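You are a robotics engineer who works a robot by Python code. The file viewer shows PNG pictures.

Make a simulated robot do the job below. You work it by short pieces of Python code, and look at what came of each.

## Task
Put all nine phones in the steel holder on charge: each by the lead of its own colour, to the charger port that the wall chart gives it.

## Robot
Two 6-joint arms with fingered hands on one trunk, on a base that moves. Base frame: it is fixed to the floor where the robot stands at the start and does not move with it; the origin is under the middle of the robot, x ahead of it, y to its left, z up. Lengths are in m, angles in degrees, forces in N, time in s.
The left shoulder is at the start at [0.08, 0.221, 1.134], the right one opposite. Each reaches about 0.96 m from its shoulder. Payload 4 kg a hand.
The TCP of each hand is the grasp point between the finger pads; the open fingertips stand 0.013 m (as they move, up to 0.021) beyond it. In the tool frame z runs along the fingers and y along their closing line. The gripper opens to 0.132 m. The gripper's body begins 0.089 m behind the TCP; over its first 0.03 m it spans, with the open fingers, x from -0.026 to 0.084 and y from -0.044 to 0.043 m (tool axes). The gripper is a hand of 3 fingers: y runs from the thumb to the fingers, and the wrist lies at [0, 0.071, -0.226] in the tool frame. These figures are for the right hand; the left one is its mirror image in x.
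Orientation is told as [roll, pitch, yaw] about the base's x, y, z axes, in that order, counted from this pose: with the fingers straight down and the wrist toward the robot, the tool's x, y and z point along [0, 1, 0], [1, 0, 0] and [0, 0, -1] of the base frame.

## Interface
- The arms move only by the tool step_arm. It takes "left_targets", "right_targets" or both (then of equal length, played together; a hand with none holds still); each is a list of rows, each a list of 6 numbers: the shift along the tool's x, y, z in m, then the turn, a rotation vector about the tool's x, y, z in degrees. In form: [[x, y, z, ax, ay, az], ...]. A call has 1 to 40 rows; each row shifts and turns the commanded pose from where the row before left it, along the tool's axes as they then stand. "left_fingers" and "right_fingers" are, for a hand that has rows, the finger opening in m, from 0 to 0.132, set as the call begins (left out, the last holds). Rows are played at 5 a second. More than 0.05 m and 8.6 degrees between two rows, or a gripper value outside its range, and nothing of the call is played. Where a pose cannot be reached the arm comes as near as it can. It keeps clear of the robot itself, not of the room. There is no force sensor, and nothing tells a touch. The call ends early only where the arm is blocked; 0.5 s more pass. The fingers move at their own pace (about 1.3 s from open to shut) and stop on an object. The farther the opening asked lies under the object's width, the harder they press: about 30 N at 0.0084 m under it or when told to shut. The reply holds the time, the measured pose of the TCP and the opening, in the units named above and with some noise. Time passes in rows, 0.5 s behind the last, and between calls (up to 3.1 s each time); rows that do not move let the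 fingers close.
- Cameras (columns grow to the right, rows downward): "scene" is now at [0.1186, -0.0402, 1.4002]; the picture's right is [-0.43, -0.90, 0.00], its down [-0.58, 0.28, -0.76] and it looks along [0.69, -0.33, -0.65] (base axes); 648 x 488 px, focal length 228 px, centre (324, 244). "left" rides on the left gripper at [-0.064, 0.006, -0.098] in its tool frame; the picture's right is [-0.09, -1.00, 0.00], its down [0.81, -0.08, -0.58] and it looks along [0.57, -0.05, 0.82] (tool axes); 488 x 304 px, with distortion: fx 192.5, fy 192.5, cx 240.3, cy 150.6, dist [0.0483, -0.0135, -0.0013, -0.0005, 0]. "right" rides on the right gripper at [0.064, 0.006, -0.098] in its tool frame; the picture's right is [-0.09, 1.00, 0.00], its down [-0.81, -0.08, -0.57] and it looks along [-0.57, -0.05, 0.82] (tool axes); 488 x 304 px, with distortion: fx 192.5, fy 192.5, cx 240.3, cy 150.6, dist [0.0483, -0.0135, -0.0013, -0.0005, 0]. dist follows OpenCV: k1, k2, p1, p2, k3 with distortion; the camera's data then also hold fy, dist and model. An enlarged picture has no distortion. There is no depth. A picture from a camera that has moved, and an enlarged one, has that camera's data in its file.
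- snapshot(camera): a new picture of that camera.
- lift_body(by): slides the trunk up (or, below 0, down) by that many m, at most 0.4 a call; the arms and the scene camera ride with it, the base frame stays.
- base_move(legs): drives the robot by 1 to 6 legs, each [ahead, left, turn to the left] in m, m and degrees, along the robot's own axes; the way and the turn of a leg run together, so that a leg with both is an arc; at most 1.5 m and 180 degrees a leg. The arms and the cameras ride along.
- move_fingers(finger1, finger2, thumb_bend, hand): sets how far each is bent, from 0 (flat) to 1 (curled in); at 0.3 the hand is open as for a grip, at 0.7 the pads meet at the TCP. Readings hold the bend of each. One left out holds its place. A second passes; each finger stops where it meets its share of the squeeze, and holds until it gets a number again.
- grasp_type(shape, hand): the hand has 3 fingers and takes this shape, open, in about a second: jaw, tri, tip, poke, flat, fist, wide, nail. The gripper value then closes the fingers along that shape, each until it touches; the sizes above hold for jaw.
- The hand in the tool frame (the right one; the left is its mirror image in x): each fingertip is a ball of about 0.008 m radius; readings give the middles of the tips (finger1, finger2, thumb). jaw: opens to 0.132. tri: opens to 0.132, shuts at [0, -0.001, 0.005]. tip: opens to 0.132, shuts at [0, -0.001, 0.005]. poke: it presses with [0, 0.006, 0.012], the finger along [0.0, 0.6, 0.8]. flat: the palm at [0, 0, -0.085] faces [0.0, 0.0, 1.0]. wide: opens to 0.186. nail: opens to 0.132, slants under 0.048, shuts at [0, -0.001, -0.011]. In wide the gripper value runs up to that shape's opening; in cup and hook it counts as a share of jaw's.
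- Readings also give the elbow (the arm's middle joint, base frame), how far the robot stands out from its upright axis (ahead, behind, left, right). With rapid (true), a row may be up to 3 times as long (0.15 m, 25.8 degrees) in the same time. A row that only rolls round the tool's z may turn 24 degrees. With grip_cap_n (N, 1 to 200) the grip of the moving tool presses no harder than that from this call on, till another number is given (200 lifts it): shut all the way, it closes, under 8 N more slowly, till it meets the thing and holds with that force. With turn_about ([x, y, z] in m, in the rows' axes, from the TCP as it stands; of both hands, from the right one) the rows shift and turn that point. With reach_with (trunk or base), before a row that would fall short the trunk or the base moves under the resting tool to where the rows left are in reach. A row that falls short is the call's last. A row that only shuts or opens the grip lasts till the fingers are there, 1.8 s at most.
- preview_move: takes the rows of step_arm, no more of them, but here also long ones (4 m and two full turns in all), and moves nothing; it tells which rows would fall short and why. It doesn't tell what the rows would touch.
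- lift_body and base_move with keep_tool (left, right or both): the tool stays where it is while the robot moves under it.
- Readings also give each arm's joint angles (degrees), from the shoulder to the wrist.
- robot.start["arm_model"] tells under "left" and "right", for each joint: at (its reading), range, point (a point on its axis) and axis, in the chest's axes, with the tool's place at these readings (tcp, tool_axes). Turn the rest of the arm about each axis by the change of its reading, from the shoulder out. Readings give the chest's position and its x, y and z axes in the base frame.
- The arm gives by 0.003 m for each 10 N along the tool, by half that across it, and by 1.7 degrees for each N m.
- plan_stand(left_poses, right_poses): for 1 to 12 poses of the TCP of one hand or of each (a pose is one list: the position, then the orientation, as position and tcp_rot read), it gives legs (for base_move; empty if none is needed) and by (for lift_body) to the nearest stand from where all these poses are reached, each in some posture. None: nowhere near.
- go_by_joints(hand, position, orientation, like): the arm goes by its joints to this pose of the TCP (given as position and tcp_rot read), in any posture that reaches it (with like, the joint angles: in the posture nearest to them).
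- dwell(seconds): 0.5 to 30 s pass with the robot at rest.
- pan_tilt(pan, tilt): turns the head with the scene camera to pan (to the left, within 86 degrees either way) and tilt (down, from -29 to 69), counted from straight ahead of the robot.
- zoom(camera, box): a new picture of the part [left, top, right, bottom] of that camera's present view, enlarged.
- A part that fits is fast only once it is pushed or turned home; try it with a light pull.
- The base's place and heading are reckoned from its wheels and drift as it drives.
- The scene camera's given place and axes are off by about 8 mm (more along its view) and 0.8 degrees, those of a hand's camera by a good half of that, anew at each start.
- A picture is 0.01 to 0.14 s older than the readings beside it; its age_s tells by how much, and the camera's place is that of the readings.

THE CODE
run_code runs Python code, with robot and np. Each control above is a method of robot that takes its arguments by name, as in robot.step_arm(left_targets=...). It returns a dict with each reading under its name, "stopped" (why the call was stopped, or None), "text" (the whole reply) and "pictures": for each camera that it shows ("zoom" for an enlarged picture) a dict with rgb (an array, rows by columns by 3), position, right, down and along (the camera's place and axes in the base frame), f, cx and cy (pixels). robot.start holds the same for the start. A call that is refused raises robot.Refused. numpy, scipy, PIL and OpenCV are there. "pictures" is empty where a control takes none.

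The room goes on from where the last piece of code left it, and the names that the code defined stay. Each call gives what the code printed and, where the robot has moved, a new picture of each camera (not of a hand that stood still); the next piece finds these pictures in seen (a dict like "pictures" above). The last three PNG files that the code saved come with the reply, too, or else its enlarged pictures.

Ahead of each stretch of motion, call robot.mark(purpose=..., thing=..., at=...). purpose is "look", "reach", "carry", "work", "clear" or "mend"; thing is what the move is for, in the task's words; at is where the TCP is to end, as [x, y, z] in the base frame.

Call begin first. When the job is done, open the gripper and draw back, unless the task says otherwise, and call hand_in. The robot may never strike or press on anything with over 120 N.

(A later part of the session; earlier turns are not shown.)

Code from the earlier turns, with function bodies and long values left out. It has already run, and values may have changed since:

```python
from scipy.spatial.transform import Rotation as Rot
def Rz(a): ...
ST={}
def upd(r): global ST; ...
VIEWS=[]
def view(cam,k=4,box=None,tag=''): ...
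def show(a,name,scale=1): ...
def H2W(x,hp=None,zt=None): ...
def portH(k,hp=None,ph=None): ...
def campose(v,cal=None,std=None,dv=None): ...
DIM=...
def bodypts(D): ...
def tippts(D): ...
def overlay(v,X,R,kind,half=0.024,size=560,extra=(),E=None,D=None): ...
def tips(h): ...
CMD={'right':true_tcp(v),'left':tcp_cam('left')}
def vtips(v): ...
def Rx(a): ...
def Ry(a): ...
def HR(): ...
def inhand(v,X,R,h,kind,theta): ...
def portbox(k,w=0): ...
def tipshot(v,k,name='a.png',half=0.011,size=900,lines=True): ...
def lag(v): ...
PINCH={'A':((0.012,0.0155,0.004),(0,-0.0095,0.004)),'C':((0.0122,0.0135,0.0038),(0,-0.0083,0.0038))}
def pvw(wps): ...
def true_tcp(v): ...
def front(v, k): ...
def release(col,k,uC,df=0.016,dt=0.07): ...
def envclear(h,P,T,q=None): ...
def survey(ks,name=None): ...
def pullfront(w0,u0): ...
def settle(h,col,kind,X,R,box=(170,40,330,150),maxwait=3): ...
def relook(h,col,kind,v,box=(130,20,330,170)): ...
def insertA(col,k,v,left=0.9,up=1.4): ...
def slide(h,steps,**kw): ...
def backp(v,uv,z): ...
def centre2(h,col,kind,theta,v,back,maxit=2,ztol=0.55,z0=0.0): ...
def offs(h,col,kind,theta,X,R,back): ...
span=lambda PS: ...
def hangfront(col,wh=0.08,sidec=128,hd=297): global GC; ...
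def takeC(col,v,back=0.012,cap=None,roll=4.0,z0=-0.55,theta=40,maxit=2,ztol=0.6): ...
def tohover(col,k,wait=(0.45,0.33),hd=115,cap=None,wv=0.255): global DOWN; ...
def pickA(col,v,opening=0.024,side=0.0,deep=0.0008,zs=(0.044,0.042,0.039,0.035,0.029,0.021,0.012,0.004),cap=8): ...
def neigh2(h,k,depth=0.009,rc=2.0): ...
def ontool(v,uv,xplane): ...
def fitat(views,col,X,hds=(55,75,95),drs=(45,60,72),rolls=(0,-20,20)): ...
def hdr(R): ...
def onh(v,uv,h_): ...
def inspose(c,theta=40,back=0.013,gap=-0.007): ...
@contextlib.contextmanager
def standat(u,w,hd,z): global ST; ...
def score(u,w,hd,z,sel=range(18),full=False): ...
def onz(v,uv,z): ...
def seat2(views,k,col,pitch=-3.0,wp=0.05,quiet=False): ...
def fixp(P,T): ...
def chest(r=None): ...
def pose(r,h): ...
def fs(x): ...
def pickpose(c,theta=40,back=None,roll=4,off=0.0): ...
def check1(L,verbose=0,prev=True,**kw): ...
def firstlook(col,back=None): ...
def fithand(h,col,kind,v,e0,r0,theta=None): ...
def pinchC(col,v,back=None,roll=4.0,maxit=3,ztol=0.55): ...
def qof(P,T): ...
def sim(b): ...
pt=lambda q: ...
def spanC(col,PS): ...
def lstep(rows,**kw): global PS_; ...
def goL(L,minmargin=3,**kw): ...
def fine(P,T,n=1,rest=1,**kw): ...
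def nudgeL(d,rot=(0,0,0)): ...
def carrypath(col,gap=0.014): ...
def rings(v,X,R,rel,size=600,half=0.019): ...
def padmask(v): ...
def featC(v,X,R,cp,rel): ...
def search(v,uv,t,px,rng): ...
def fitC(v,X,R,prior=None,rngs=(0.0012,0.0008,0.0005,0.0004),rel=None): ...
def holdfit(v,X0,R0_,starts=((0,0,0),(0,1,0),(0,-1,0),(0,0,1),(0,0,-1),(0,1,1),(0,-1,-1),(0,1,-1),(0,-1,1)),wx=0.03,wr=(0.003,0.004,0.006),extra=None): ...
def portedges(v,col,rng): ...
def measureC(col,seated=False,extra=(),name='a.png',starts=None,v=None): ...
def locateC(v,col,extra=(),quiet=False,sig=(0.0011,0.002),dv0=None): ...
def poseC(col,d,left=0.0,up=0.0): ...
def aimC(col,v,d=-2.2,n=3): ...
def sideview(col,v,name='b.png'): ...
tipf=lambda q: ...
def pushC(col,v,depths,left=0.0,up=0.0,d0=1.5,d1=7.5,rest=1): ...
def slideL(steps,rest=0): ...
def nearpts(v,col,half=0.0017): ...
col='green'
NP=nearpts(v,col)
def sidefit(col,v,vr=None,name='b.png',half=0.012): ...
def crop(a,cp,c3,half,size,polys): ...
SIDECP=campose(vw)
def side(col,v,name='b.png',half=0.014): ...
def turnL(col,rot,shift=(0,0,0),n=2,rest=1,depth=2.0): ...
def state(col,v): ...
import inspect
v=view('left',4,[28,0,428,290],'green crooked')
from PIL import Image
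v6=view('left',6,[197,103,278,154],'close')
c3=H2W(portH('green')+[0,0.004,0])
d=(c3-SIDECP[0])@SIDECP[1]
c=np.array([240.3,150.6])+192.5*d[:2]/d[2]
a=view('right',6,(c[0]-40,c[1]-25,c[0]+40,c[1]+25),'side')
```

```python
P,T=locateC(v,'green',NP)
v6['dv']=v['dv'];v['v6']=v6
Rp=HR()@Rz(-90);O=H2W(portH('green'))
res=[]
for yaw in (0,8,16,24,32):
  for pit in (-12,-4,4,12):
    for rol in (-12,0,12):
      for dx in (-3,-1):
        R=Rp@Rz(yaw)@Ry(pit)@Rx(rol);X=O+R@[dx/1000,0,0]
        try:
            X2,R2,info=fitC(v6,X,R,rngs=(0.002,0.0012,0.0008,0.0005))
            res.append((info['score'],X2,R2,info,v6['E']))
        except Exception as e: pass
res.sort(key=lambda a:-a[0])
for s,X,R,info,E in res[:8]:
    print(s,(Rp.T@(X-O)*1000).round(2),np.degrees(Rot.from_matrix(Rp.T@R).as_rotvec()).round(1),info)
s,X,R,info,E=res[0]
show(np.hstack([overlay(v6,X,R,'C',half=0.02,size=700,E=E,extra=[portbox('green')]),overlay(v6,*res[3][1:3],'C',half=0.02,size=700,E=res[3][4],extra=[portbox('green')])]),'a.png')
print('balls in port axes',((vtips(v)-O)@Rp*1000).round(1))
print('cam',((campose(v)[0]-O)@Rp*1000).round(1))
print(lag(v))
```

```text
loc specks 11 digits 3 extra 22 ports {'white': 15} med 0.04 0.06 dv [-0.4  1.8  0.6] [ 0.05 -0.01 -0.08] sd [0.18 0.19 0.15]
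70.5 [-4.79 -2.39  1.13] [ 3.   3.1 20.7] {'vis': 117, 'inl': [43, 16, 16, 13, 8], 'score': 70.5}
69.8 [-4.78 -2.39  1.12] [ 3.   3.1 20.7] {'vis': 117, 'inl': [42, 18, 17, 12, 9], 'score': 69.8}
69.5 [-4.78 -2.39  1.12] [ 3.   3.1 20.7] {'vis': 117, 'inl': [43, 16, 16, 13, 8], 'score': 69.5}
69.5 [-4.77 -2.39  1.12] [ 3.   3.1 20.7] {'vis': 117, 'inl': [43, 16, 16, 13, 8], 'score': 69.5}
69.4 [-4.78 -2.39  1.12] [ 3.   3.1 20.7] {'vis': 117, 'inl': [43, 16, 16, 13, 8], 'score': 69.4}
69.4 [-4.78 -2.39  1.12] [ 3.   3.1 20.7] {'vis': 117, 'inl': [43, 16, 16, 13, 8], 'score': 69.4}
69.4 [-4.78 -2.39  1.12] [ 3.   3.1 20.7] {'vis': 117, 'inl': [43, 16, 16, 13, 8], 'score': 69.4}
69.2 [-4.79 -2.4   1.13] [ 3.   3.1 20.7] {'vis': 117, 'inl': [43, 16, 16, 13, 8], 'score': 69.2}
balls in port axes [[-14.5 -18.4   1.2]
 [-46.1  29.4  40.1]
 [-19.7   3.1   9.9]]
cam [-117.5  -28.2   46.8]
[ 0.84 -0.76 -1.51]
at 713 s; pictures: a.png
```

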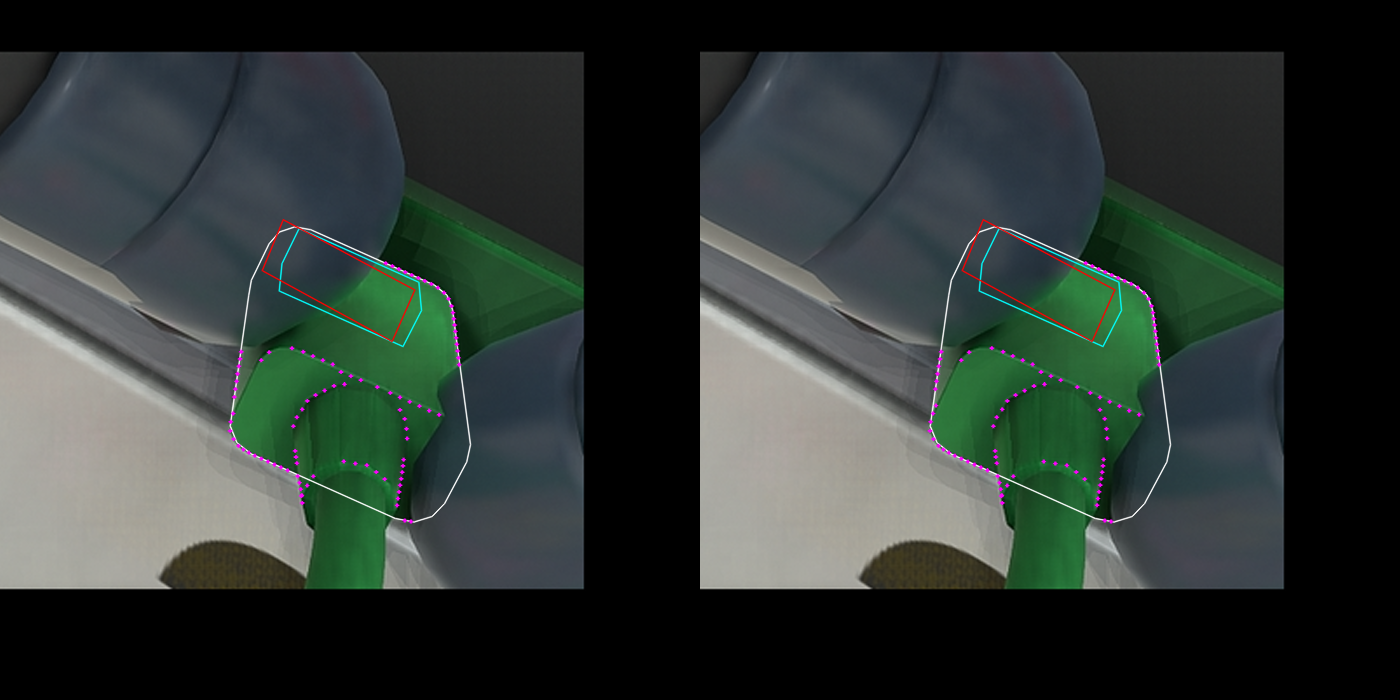

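```python
vG=v;vG['plug']=(X,R)
print(len(VIEWS))
for w in VIEWS:
    if 'lag' in w or 'tip' in w:
        print(w['id'],w['tag'],w['st']['t'],np.round(w.get('tip',0),2),np.round(w.get('ang',0),1),w.get('lag'),w['st'][w['cam']+'_bend'] if w['cam']!='scene' else '')
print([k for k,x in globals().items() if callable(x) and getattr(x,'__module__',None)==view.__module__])
```

```text
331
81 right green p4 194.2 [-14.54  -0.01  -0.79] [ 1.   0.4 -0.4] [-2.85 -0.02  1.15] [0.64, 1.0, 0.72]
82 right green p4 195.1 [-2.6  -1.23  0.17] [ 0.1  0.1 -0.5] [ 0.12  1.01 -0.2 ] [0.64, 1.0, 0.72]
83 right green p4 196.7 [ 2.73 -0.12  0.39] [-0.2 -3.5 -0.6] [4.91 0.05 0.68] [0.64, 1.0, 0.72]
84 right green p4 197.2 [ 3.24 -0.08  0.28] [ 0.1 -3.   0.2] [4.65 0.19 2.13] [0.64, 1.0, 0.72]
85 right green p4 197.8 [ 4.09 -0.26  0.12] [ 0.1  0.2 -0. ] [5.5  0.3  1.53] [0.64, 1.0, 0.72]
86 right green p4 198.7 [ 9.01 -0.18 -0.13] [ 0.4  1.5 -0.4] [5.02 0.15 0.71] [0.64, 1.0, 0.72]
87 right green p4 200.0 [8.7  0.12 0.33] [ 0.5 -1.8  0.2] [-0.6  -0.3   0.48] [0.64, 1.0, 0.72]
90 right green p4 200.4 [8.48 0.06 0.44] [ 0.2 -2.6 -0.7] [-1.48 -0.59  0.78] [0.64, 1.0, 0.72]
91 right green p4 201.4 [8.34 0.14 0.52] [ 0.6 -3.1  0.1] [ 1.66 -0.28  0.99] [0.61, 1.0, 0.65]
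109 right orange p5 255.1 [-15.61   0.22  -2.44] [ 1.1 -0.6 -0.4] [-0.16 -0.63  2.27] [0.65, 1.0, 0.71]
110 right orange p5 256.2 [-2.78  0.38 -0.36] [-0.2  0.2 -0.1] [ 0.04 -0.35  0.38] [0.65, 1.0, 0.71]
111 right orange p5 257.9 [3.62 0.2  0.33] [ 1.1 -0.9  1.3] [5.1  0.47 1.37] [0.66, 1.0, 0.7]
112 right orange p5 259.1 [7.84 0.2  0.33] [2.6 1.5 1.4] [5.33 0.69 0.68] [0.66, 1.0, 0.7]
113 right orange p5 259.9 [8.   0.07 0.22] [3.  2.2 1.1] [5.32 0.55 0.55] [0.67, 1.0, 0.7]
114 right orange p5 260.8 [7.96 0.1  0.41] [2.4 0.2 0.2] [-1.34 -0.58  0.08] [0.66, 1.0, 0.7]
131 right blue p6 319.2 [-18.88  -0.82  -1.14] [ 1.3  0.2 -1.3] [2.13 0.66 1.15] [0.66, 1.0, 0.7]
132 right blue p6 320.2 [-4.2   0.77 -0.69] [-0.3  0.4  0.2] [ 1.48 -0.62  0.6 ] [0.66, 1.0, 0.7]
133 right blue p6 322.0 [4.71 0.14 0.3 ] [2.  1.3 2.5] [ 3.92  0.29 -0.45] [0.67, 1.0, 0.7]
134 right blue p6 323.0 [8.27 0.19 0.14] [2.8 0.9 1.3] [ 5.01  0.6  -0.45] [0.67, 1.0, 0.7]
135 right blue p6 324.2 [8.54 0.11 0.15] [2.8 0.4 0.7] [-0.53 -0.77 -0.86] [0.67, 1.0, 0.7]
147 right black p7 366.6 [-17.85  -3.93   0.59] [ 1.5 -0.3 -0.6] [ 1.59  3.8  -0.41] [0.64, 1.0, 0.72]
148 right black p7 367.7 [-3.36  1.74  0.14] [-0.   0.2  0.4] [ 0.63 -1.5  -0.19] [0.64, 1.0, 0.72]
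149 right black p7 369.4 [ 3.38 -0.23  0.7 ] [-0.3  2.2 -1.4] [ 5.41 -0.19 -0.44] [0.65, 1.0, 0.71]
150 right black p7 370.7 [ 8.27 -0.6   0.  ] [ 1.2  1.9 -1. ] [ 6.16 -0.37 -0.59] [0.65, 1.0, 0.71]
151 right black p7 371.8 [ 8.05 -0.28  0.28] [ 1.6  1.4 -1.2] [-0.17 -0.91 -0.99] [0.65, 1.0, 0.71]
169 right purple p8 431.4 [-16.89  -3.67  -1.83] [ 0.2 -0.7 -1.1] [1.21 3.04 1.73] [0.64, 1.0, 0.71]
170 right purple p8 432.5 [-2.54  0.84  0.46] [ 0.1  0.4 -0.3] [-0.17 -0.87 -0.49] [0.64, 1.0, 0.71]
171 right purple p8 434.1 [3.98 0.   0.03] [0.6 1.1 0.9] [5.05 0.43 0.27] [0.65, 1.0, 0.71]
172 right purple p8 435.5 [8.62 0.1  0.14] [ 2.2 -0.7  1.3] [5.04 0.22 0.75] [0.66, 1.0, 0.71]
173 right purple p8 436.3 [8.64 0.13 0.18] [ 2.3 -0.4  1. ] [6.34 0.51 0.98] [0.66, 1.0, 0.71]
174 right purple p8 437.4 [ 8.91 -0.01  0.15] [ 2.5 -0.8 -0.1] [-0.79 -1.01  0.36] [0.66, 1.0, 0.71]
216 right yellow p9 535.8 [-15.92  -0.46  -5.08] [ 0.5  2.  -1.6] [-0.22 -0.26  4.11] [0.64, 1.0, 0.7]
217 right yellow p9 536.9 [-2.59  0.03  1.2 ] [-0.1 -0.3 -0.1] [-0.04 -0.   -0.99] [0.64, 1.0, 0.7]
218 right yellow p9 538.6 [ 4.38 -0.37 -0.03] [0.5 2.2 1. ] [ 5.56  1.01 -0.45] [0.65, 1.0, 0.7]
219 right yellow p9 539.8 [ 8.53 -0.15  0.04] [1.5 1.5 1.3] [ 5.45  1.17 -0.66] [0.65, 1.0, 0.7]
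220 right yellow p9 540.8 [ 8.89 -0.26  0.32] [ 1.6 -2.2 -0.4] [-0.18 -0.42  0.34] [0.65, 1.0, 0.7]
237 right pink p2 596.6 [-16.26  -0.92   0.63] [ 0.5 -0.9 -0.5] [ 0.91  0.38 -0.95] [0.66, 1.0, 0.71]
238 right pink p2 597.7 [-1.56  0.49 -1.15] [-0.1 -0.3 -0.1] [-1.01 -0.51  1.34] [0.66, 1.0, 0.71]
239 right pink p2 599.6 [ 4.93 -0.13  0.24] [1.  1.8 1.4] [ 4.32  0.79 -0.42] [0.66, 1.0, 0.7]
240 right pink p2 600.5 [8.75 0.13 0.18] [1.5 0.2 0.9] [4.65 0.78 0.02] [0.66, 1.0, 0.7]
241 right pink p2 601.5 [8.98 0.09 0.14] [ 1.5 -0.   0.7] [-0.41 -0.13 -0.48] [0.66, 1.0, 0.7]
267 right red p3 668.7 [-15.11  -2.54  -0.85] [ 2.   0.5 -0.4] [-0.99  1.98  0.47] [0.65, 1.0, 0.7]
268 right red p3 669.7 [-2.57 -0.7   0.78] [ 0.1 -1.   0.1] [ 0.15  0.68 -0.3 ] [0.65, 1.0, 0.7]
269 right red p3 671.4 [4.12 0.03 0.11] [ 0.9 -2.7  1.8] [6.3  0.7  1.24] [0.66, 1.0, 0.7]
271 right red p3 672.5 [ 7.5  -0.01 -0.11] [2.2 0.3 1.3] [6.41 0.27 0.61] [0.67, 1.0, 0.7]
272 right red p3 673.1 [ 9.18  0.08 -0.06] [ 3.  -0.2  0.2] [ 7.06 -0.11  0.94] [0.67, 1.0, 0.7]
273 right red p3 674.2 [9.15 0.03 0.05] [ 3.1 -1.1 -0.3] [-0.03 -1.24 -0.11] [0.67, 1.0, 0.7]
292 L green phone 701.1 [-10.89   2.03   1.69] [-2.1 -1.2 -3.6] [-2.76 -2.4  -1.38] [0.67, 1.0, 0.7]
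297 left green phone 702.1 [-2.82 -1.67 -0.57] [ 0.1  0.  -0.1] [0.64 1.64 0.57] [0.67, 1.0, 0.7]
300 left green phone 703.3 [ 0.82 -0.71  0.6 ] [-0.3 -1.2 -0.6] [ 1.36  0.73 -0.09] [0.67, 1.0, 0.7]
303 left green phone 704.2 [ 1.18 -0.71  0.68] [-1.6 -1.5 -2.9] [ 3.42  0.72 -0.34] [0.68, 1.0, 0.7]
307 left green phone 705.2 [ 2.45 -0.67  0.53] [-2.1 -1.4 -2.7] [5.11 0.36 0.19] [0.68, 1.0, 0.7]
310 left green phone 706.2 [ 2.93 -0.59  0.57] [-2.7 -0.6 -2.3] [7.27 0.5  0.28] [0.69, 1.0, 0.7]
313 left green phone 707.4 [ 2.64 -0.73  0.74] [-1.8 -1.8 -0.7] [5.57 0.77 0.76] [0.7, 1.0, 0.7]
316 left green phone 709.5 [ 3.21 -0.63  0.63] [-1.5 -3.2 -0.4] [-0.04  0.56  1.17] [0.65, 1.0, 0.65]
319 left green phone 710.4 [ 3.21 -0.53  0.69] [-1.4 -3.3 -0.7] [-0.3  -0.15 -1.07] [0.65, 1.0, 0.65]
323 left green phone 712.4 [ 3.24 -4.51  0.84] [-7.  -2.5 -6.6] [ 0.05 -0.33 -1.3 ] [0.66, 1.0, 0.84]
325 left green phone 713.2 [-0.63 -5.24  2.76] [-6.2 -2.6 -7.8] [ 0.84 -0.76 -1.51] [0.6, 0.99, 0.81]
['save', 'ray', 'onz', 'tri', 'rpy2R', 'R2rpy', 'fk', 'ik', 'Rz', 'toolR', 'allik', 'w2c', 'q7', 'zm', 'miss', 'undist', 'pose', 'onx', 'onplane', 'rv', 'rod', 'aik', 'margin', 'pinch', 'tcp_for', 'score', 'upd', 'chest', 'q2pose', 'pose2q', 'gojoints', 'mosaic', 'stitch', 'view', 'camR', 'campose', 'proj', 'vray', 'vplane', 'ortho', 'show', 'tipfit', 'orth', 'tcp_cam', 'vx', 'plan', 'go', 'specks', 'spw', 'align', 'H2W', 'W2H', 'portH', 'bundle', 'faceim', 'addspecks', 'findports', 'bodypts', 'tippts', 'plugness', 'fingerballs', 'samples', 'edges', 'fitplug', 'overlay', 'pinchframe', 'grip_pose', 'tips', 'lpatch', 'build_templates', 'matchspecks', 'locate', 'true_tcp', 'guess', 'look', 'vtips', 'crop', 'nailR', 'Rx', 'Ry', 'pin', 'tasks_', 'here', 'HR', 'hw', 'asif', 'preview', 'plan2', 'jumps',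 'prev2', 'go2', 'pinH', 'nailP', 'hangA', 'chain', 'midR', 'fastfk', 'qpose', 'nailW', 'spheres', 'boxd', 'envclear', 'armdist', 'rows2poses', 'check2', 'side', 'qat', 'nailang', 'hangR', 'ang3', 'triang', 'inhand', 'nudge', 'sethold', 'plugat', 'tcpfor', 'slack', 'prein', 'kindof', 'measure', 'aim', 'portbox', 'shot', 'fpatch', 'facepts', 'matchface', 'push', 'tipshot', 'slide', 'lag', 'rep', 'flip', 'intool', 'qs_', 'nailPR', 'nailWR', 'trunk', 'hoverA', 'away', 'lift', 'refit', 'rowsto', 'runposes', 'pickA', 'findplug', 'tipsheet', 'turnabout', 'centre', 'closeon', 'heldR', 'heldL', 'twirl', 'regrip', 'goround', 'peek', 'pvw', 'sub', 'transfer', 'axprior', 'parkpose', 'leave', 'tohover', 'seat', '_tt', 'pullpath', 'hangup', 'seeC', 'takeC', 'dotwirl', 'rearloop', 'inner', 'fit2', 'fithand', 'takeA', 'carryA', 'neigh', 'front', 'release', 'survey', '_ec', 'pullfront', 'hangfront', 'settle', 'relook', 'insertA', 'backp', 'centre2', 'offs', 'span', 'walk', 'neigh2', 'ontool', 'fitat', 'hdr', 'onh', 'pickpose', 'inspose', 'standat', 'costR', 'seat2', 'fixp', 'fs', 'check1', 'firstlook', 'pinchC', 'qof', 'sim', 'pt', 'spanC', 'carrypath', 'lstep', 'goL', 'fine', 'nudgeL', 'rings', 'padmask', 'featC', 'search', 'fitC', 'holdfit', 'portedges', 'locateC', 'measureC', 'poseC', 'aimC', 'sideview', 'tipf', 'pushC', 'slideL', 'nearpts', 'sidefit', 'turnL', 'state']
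at 713 s; pictures: none, as the robot has not moved
```

```python
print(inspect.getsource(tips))
print(DIM, PINCH)
for i in (292,297,300,303,307,310,313,316,319,323,325):
    w=VIEWS[i];P,T=true_tcp(w);b=(vtips(w)-O)@Rp*1000
    print(i,w['st']['t'],w['st']['left_bend'],w['st']['left_gripper_width'],'tcp',((P-O)@Rp*1000).round(1),'F',b[0].round(1),'T',b[2].round(1),'front',((w['plug'][0]-O)@Rp*1000).round(1),np.round(w['ang'],1))
P,T=true_tcp(vG)
print((Rp.T@T).round(2))
# digit arcs from all readings
FD={};TD={}
for w in VIEWS:
    st=w['st']
    for h in ('left','right'):
        if st[h+'_shape']=='fingers':
            b=st[h+'_bend'];ft=np.array(st[h+'_fingertips'])
            FD.setdefault(b[0],[]).append(np.r_[abs(ft[0,0]),ft[0,1:]]);TD.setdefault(b[2],[]).append(ft[2])
for k in sorted(FD): print('F',k,len(FD[k]),(np.mean(FD[k],0)*1000).round(1),(np.std(FD[k],0)*1000).round(1))
for k in sorted(TD): print('T',k,len(TD[k]),(np.mean(TD[k],0)*1000).round(1),(np.std(TD[k],0)*1000).round(1))
```

```text
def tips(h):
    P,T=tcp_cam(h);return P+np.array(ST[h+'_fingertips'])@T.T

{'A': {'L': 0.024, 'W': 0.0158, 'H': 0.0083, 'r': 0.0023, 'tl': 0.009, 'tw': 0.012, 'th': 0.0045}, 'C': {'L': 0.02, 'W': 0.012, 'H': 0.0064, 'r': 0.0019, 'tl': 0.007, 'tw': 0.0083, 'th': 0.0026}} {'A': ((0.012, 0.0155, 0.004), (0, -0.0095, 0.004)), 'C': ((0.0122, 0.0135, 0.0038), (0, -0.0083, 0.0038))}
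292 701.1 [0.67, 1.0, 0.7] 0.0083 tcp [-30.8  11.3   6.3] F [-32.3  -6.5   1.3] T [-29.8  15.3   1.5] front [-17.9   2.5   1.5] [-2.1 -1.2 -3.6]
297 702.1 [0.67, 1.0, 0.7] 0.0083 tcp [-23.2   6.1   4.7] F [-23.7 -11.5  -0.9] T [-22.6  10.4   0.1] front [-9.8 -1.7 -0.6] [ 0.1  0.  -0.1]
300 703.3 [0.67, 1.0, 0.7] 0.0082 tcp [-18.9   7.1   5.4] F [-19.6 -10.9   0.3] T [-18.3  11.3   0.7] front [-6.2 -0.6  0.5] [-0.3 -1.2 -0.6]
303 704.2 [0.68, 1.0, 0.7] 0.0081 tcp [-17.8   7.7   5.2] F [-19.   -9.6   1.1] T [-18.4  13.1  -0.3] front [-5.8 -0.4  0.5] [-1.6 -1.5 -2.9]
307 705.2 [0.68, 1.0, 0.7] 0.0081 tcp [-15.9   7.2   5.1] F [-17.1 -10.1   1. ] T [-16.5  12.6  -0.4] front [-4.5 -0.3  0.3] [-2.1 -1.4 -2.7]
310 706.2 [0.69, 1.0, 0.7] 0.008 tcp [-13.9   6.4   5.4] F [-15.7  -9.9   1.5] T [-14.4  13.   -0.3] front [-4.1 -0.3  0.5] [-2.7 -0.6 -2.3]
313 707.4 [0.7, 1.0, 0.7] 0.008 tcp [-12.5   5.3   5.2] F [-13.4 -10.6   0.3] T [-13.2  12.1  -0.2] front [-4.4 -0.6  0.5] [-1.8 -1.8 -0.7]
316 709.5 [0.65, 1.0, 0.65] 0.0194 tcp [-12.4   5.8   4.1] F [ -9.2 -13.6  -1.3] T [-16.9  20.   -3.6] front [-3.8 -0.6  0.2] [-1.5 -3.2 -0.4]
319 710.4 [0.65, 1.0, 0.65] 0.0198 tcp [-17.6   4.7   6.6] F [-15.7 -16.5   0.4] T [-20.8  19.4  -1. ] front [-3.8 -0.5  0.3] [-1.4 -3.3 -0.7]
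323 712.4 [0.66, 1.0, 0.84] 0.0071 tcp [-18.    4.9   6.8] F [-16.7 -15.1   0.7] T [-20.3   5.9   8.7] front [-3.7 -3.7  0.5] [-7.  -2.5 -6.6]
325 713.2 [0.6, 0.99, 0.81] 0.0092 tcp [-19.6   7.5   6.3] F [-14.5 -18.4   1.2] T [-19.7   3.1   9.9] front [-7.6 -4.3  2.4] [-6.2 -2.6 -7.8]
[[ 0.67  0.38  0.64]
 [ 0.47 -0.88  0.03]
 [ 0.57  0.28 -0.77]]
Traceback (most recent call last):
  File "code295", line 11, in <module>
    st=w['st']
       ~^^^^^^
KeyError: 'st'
at 713 s; pictures: none, as the robot has not moved
```

```python
robot.mark(purpose='mend',thing='green lead, phone end',at=ST['left_position'])
lstep([[0]*6],grip_cap_n=24)
upd(robot.move_fingers(finger1=0.69,thumb_bend=0.70,hand='left'))
print(ST['left_bend'],ST['left_gripper_width'],ST['left_fingertips'],ST['t'])
def multiC(col,extra=(),yaws=(-6,0,6,12,20),pits=(-8,0,8),rols=(0,),dxs=(-3.5,-1.5),name='a.png'):
    v=view('left',4,[28,0,428,290],f'left {col} phone');locateC(v,col,extra)
    v6=view('left',6,[197,103,278,154],'close');v6['dv']=v['dv'];v['v6']=v6
    Rp=HR()@Rz(-90);O=H2W(portH(col));res=[]
    def pr(X,R):  # the tip goes through the port's mouth
        m=X+R[:,0]*((O-X)@Rp[:,0])/(R[:,0]@Rp[:,0]);return np.r_[np.full(30,(m-O)[2]*1000*0.03),np.full(30,(m-O)@Rp[:,1]*1000*0.02)]
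    for yaw in yaws:
      for pit in pits:
        for rol in rols:
          for dx in dxs:
            R=Rp@Rz(yaw)@Ry(pit)@Rx(rol);X=O+R@[dx/1000,0,0]
            try: X2,R2,info=fitC(v6,X,R,rngs=(0.002,0.0012,0.0008,0.0005),prior=pr);res.append((info['score']-4*np.sum(pr(X2,R2)**2),X2,R2,info,v6['E']))
            except Exception as e: pass
    res.sort(key=lambda a:-a[0]);s,X,R,info,E=res[0];v['plug']=v6['plug']=(X,R);v6['E']=E
    v['tip']=Rp.T@(X+R[:,0]*0.007-O)*1000;v['ang']=np.degrees(Rot.from_matrix(Rp.T@R).as_rotvec());v['lag']=lag(v)
    print('   front',(Rp.T@(X-O)*1000).round(2),'tip',v['tip'].round(2),'ang',v['ang'].round(1),'lag',v['lag'],info,'balls',((vtips(v)-O)@Rp*1000).round(1)[[0,2]].tolist())
    if name: show(np.hstack([overlay(v6,X,R,'C',half=0.018,size=600,E=E,extra=[portbox(col)]),overlay(v6,X+10,R,'C',half=0.018,size=600) if False else tipshot(v6,col,size=600,lines=False)]),name)
    return v
v=multiC('green',NP)
```

```text
[0.7, 1.0, 0.69] 0.0047 [[-0.0126, 0.0059, 0.007], [0.0121, -0.0213, -0.0442], [-0.0003, -0.0101, 0.0039]] 714.9
   loc specks 9 digits 3 extra 22 ports {'green': 8, 'white': 18} med 0.06 0.09 dv [-1.2  1.4  0.4] [0.04 0.04 0.03] sd [0.18 0.17 0.15]
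   front [-3.89 -1.62  0.16] tip [ 3.08 -1.84 -0.44] ang [ 2.   4.9 -1.9] lag [-1.26  0.99 -1.65] {'vis': 74, 'inl': [23, 1, 9, 1, 1], 'score': 27.7} balls [[-19.3, -5.3, -4.5], [-19.0, 14.6, 0.4]]
at 716 s; pictures: scene, left, a.png
```

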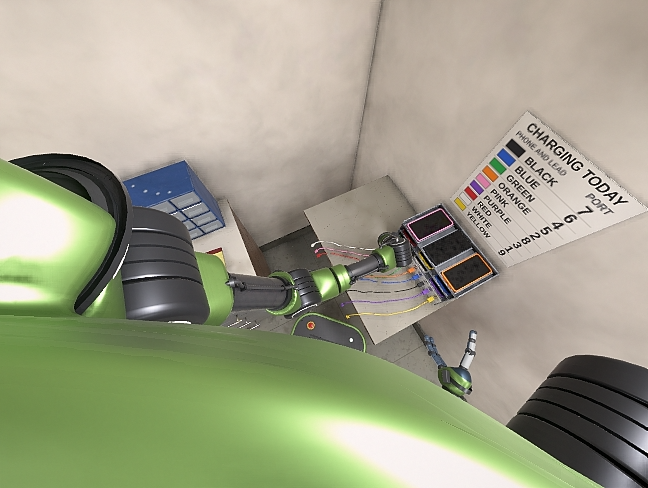

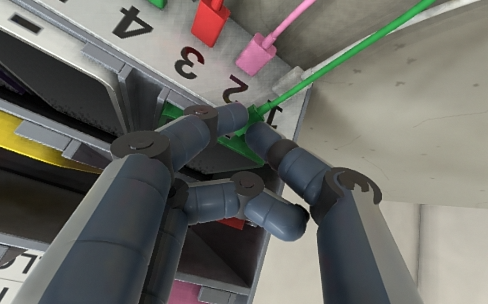

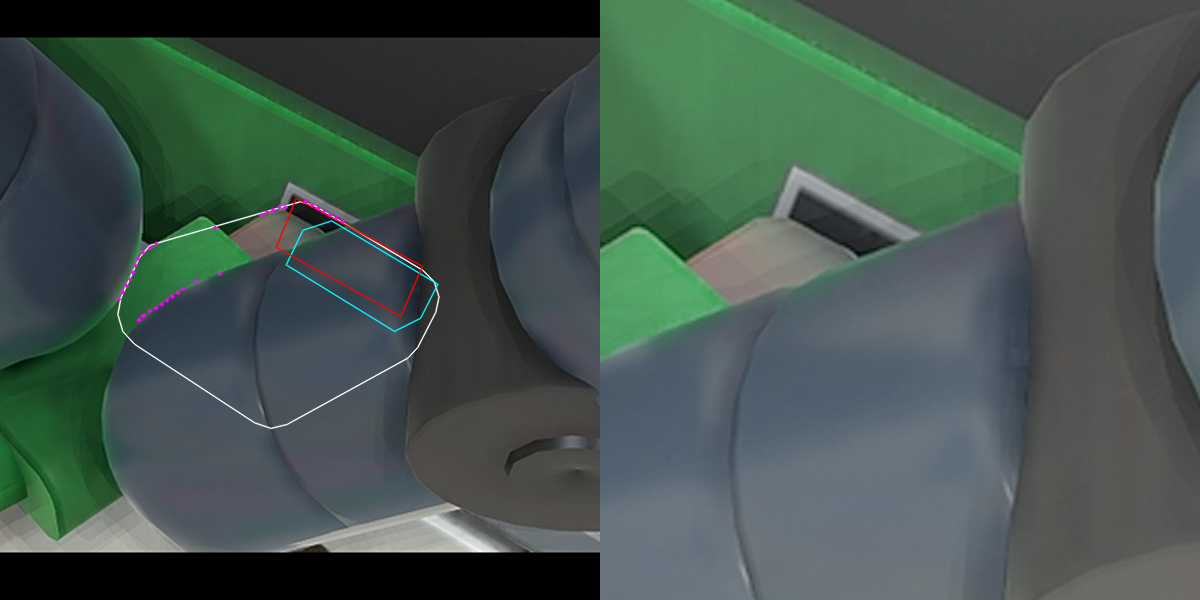

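```python
vw=view('left',6,[190,70,310,160],'wide');vw['dv']=v['dv']
im=vw['rgb'][::-1,::-1];Image.fromarray(im).resize((int(im.shape[1]*1.6),int(im.shape[0]*1.6)),Image.LANCZOS).save('a.png')
a=view('right',6,(c[0]-40,c[1]-25,c[0]+40,c[1]+25),'side')
Image.fromarray(a['rgb']).resize((976,608),Image.LANCZOS).save('b.png')
sv=view('scene',6,(300,215,450,320));Image.fromarray(sv['rgb']).save('c.png')
```

```text
at 716 s; pictures: a.png, b.png, c.png
```

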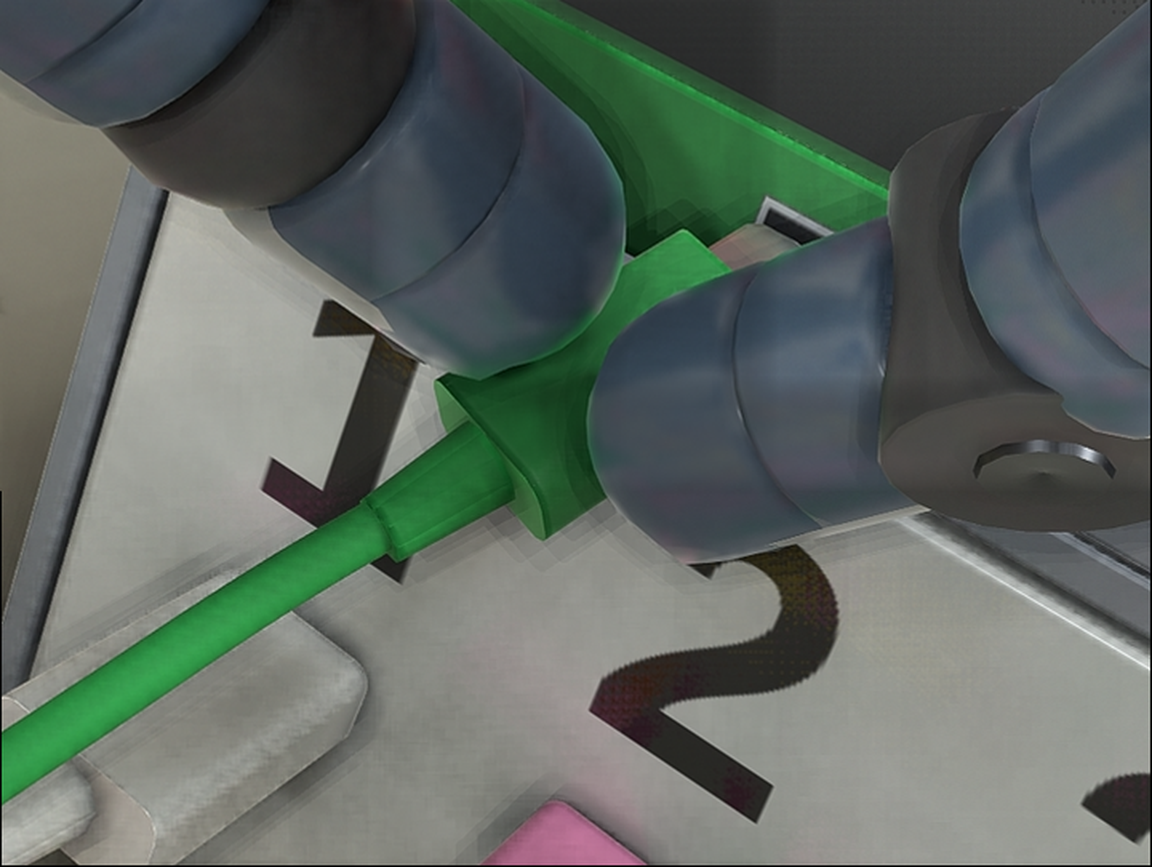

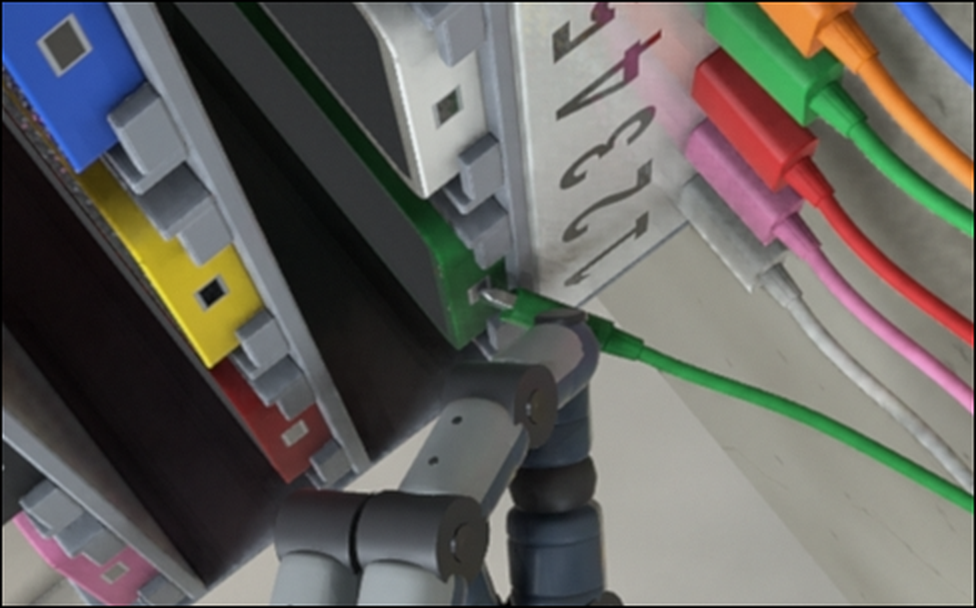

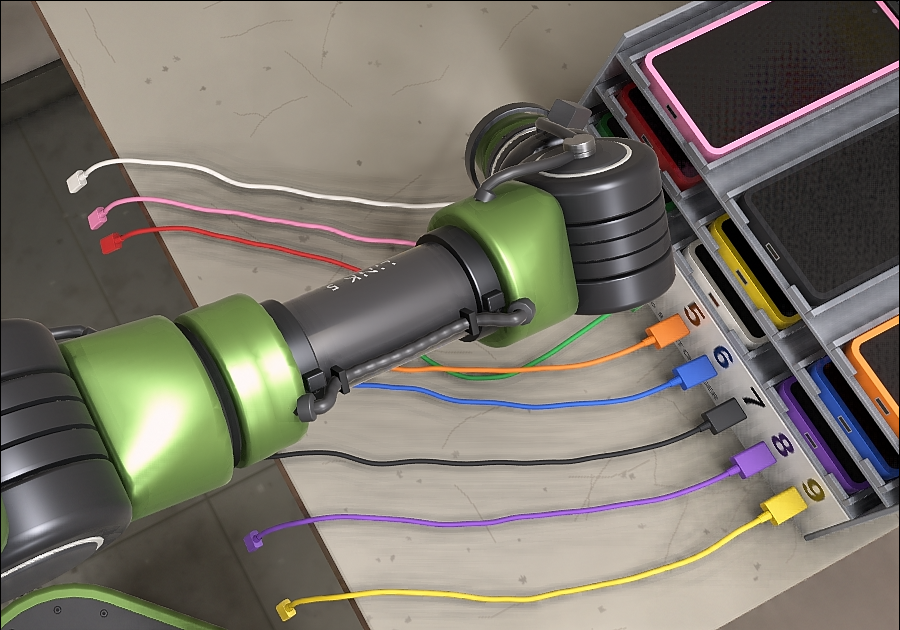

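```python
res=[]
for yaw in (-28,-20,-12):
  for pit in (-14,-6,2):
    for rol in (-60,-45,-30,30,45,60):
      for dy in (1,4):
        R=Rp@Rz(yaw)@Ry(pit)@Rx(rol);X=O+Rp@[0,dy/1000,0]+R@[-0.007,0,0]
        try:
            X2,R2,info=fitC(vw,X,R,rngs=(0.0025,0.0015,0.0008,0.0005))
            res.append((info['score'],X2,R2,info,vw['E']))
        except Exception as e: pass
res.sort(key=lambda a:-a[0])
for s,X,R,info,E in res[:8]:
    print(s,(Rp.T@(X-O)*1000).round(2),(Rp.T@(X+R[:,0]*0.007-O)*1000).round(2),Rot.from_matrix(Rp.T@R).as_euler('ZYX',degrees=True).round(1),info)
s,X,R,info,E=res[0];D=DIM['C']
c3=H2W(portH('green')+[0,0.012,0])
show(np.hstack([overlay(vw,X,R,'C',half=0.02,size=700,E=E,extra=[portbox('green')]),crop(a,SIDECP,c3,0.022,700,[(portbox('green'),(255,0,0)),(X+bodypts(D)@R.T,(255,255,255)),(X+tippts(D)@R.T,(0,255,255))])]),'a.png')
print('balls in plug axes',((vtips(v)-X)@R*1000).round(1)[[0,2]].tolist())
```

```text
34.0 [-23.58   0.69  10.75] [-17.06  -1.59  11.87] [-19.3  -9.2 -96.6] {'vis': 106, 'inl': [36, 0, 4, 0, 6], 'score': 34.0}
30.7 [-10.96   5.71   6.35] [-4.    5.89  7.07] [  1.5  -5.9 106.1] {'vis': 125, 'inl': [34, 5, 5, 2, 1], 'score': 30.7}
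29.6 [ 5.59 13.96 -3.76] [11.87 11.79 -1.54] [-19.  -18.5  59.2] {'vis': 118, 'inl': [32, 1, 3, 0, 7], 'score': 29.6}
28.9 [11.31 10.49 -5.18] [17.52  8.16 -2.92] [-20.5 -18.9 -45.9] {'vis': 100, 'inl': [32, 1, 1, 0, 1], 'score': 28.9}
28.3 [-3.37  9.05 -0.91] [3.13 6.93 0.6 ] [-18.  -12.4 109.5] {'vis': 110, 'inl': [26, 3, 1, 0, 8], 'score': 28.3}
28.0 [-8.05  2.7  -1.92] [-1.14  2.23 -0.9 ] [-3.9 -8.4 80.4] {'vis': 114, 'inl': [31, 4, 5, 2, 1], 'score': 28.0}
27.9 [ 12.07  14.18 -11.79] [ 18.19  11.23 -10.07] [-25.7 -14.2 -38.7] {'vis': 97, 'inl': [30, 1, 2, 3, 1], 'score': 27.9}
27.3 [-15.09   1.1    1.17] [-8.11  1.08  1.66] [ -0.1  -4.  -56.3] {'vis': 106, 'inl': [26, 0, 6, 5, 6], 'score': 27.3}
balls in plug axes [[3.5, 16.4, -2.3], [-1.9, 8.4, 15.7]]
at 716 s; pictures: a.png
```

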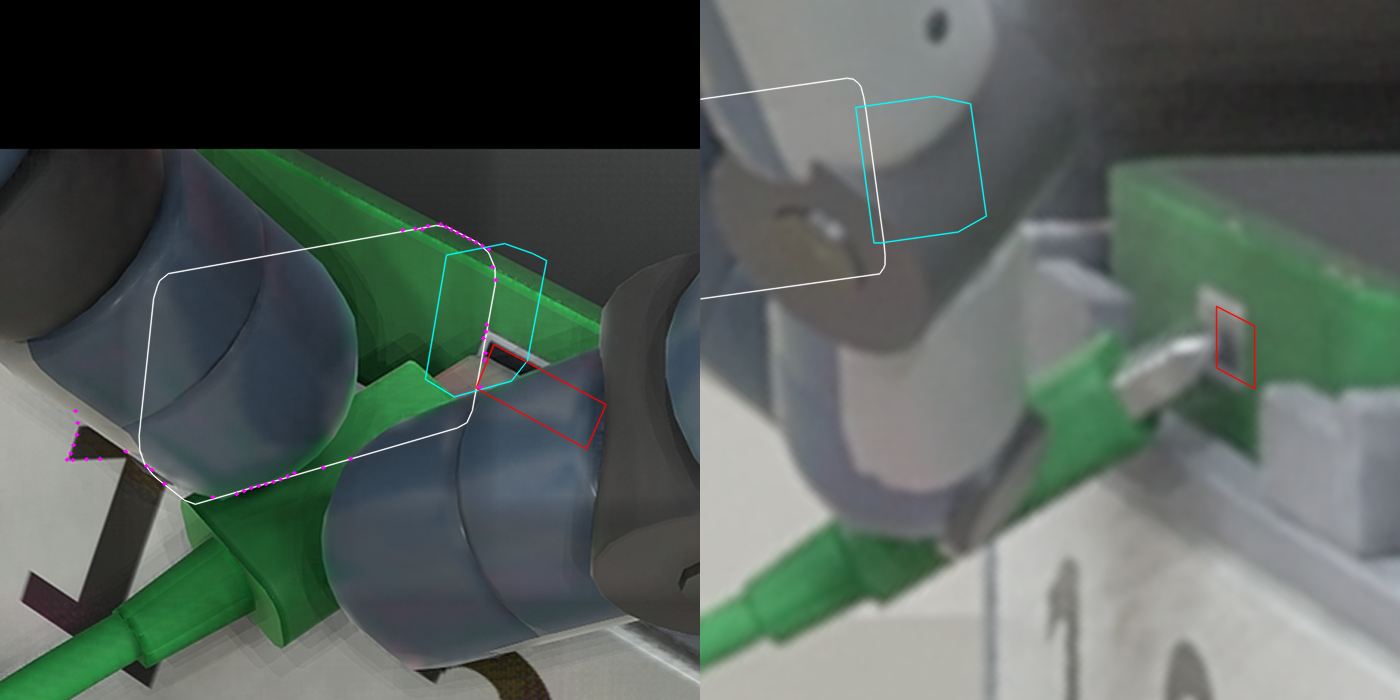

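```python
res=[]
for yaw in (-25,-17,-9):
  for pit in (-34,-26,-18):
    for rol in (-25,-10,5,20):
      for dy in (1,3.5):
        R=Rp@Rz(yaw)@Ry(pit)@Rx(rol);X=O+Rp@[-0.001,dy/1000,-0.0005]+R@[-0.007,0,0]
        def pr(X,R): return np.full(30,((X+R[:,0]*0.007-O)@Rp[:,0]*1000+1)*0.02)
        try:
            X2,R2,info=fitC(vw,X,R,rngs=(0.0025,0.0015,0.0008,0.0005),prior=pr)
            res.append((info['score'],X2,R2,info,vw['E']))
        except Exception as e: pass
res.sort(key=lambda a:-a[0])
for s,X,R,info,E in res[:6]:
    print(s,(Rp.T@(X-O)*1000).round(2),(Rp.T@(X+R[:,0]*0.007-O)*1000).round(2),Rot.from_matrix(Rp.T@R).as_euler('ZYX',degrees=True).round(1),info)
s,X,R,info,E=res[0];D=DIM['C']
show(np.hstack([overlay(vw,X,R,'C',half=0.02,size=700,E=E,extra=[portbox('green')]),crop(a,SIDECP,c3,0.022,700,[(portbox('green'),(255,0,0)),(X+bodypts(D)@R.T,(255,255,255)),(X+tippts(D)@R.T,(0,255,255))])]),'a.png')
print('balls in plug axes',((vtips(v)-X)@R*1000).round(1)[[0,2]].tolist())
```

```text
87.2 [-5.52  3.34 -2.9 ] [-0.02  1.15  0.84] [-21.6 -32.3   4.3] {'vis': 138, 'inl': [53, 27, 14, 13, 10], 'score': 87.2}
87.1 [-5.51  3.34 -2.9 ] [-0.01  1.16  0.84] [-21.6 -32.3   4.4] {'vis': 138, 'inl': [53, 27, 14, 13, 10], 'score': 87.1}
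87.1 [-5.51  3.34 -2.9 ] [-0.01  1.15  0.84] [-21.6 -32.3   4.4] {'vis': 138, 'inl': [53, 27, 14, 13, 10], 'score': 87.1}
87.1 [-5.51  3.34 -2.9 ] [-0.02  1.15  0.84] [-21.7 -32.3   4.4] {'vis': 138, 'inl': [52, 27, 14, 14, 10], 'score': 87.1}
87.1 [-5.5   3.34 -2.91] [-0.    1.16  0.83] [-21.6 -32.3   4.4] {'vis': 138, 'inl': [53, 27, 14, 13, 10], 'score': 87.1}
87.1 [-5.51  3.34 -2.9 ] [-0.01  1.16  0.84] [-21.7 -32.3   4.4] {'vis': 138, 'inl': [52, 27, 13, 14, 10], 'score': 87.1}
balls in plug axes [[-9.0, -12.7, 4.8], [-12.3, 6.3, 11.3]]
at 716 s; pictures: a.png
```

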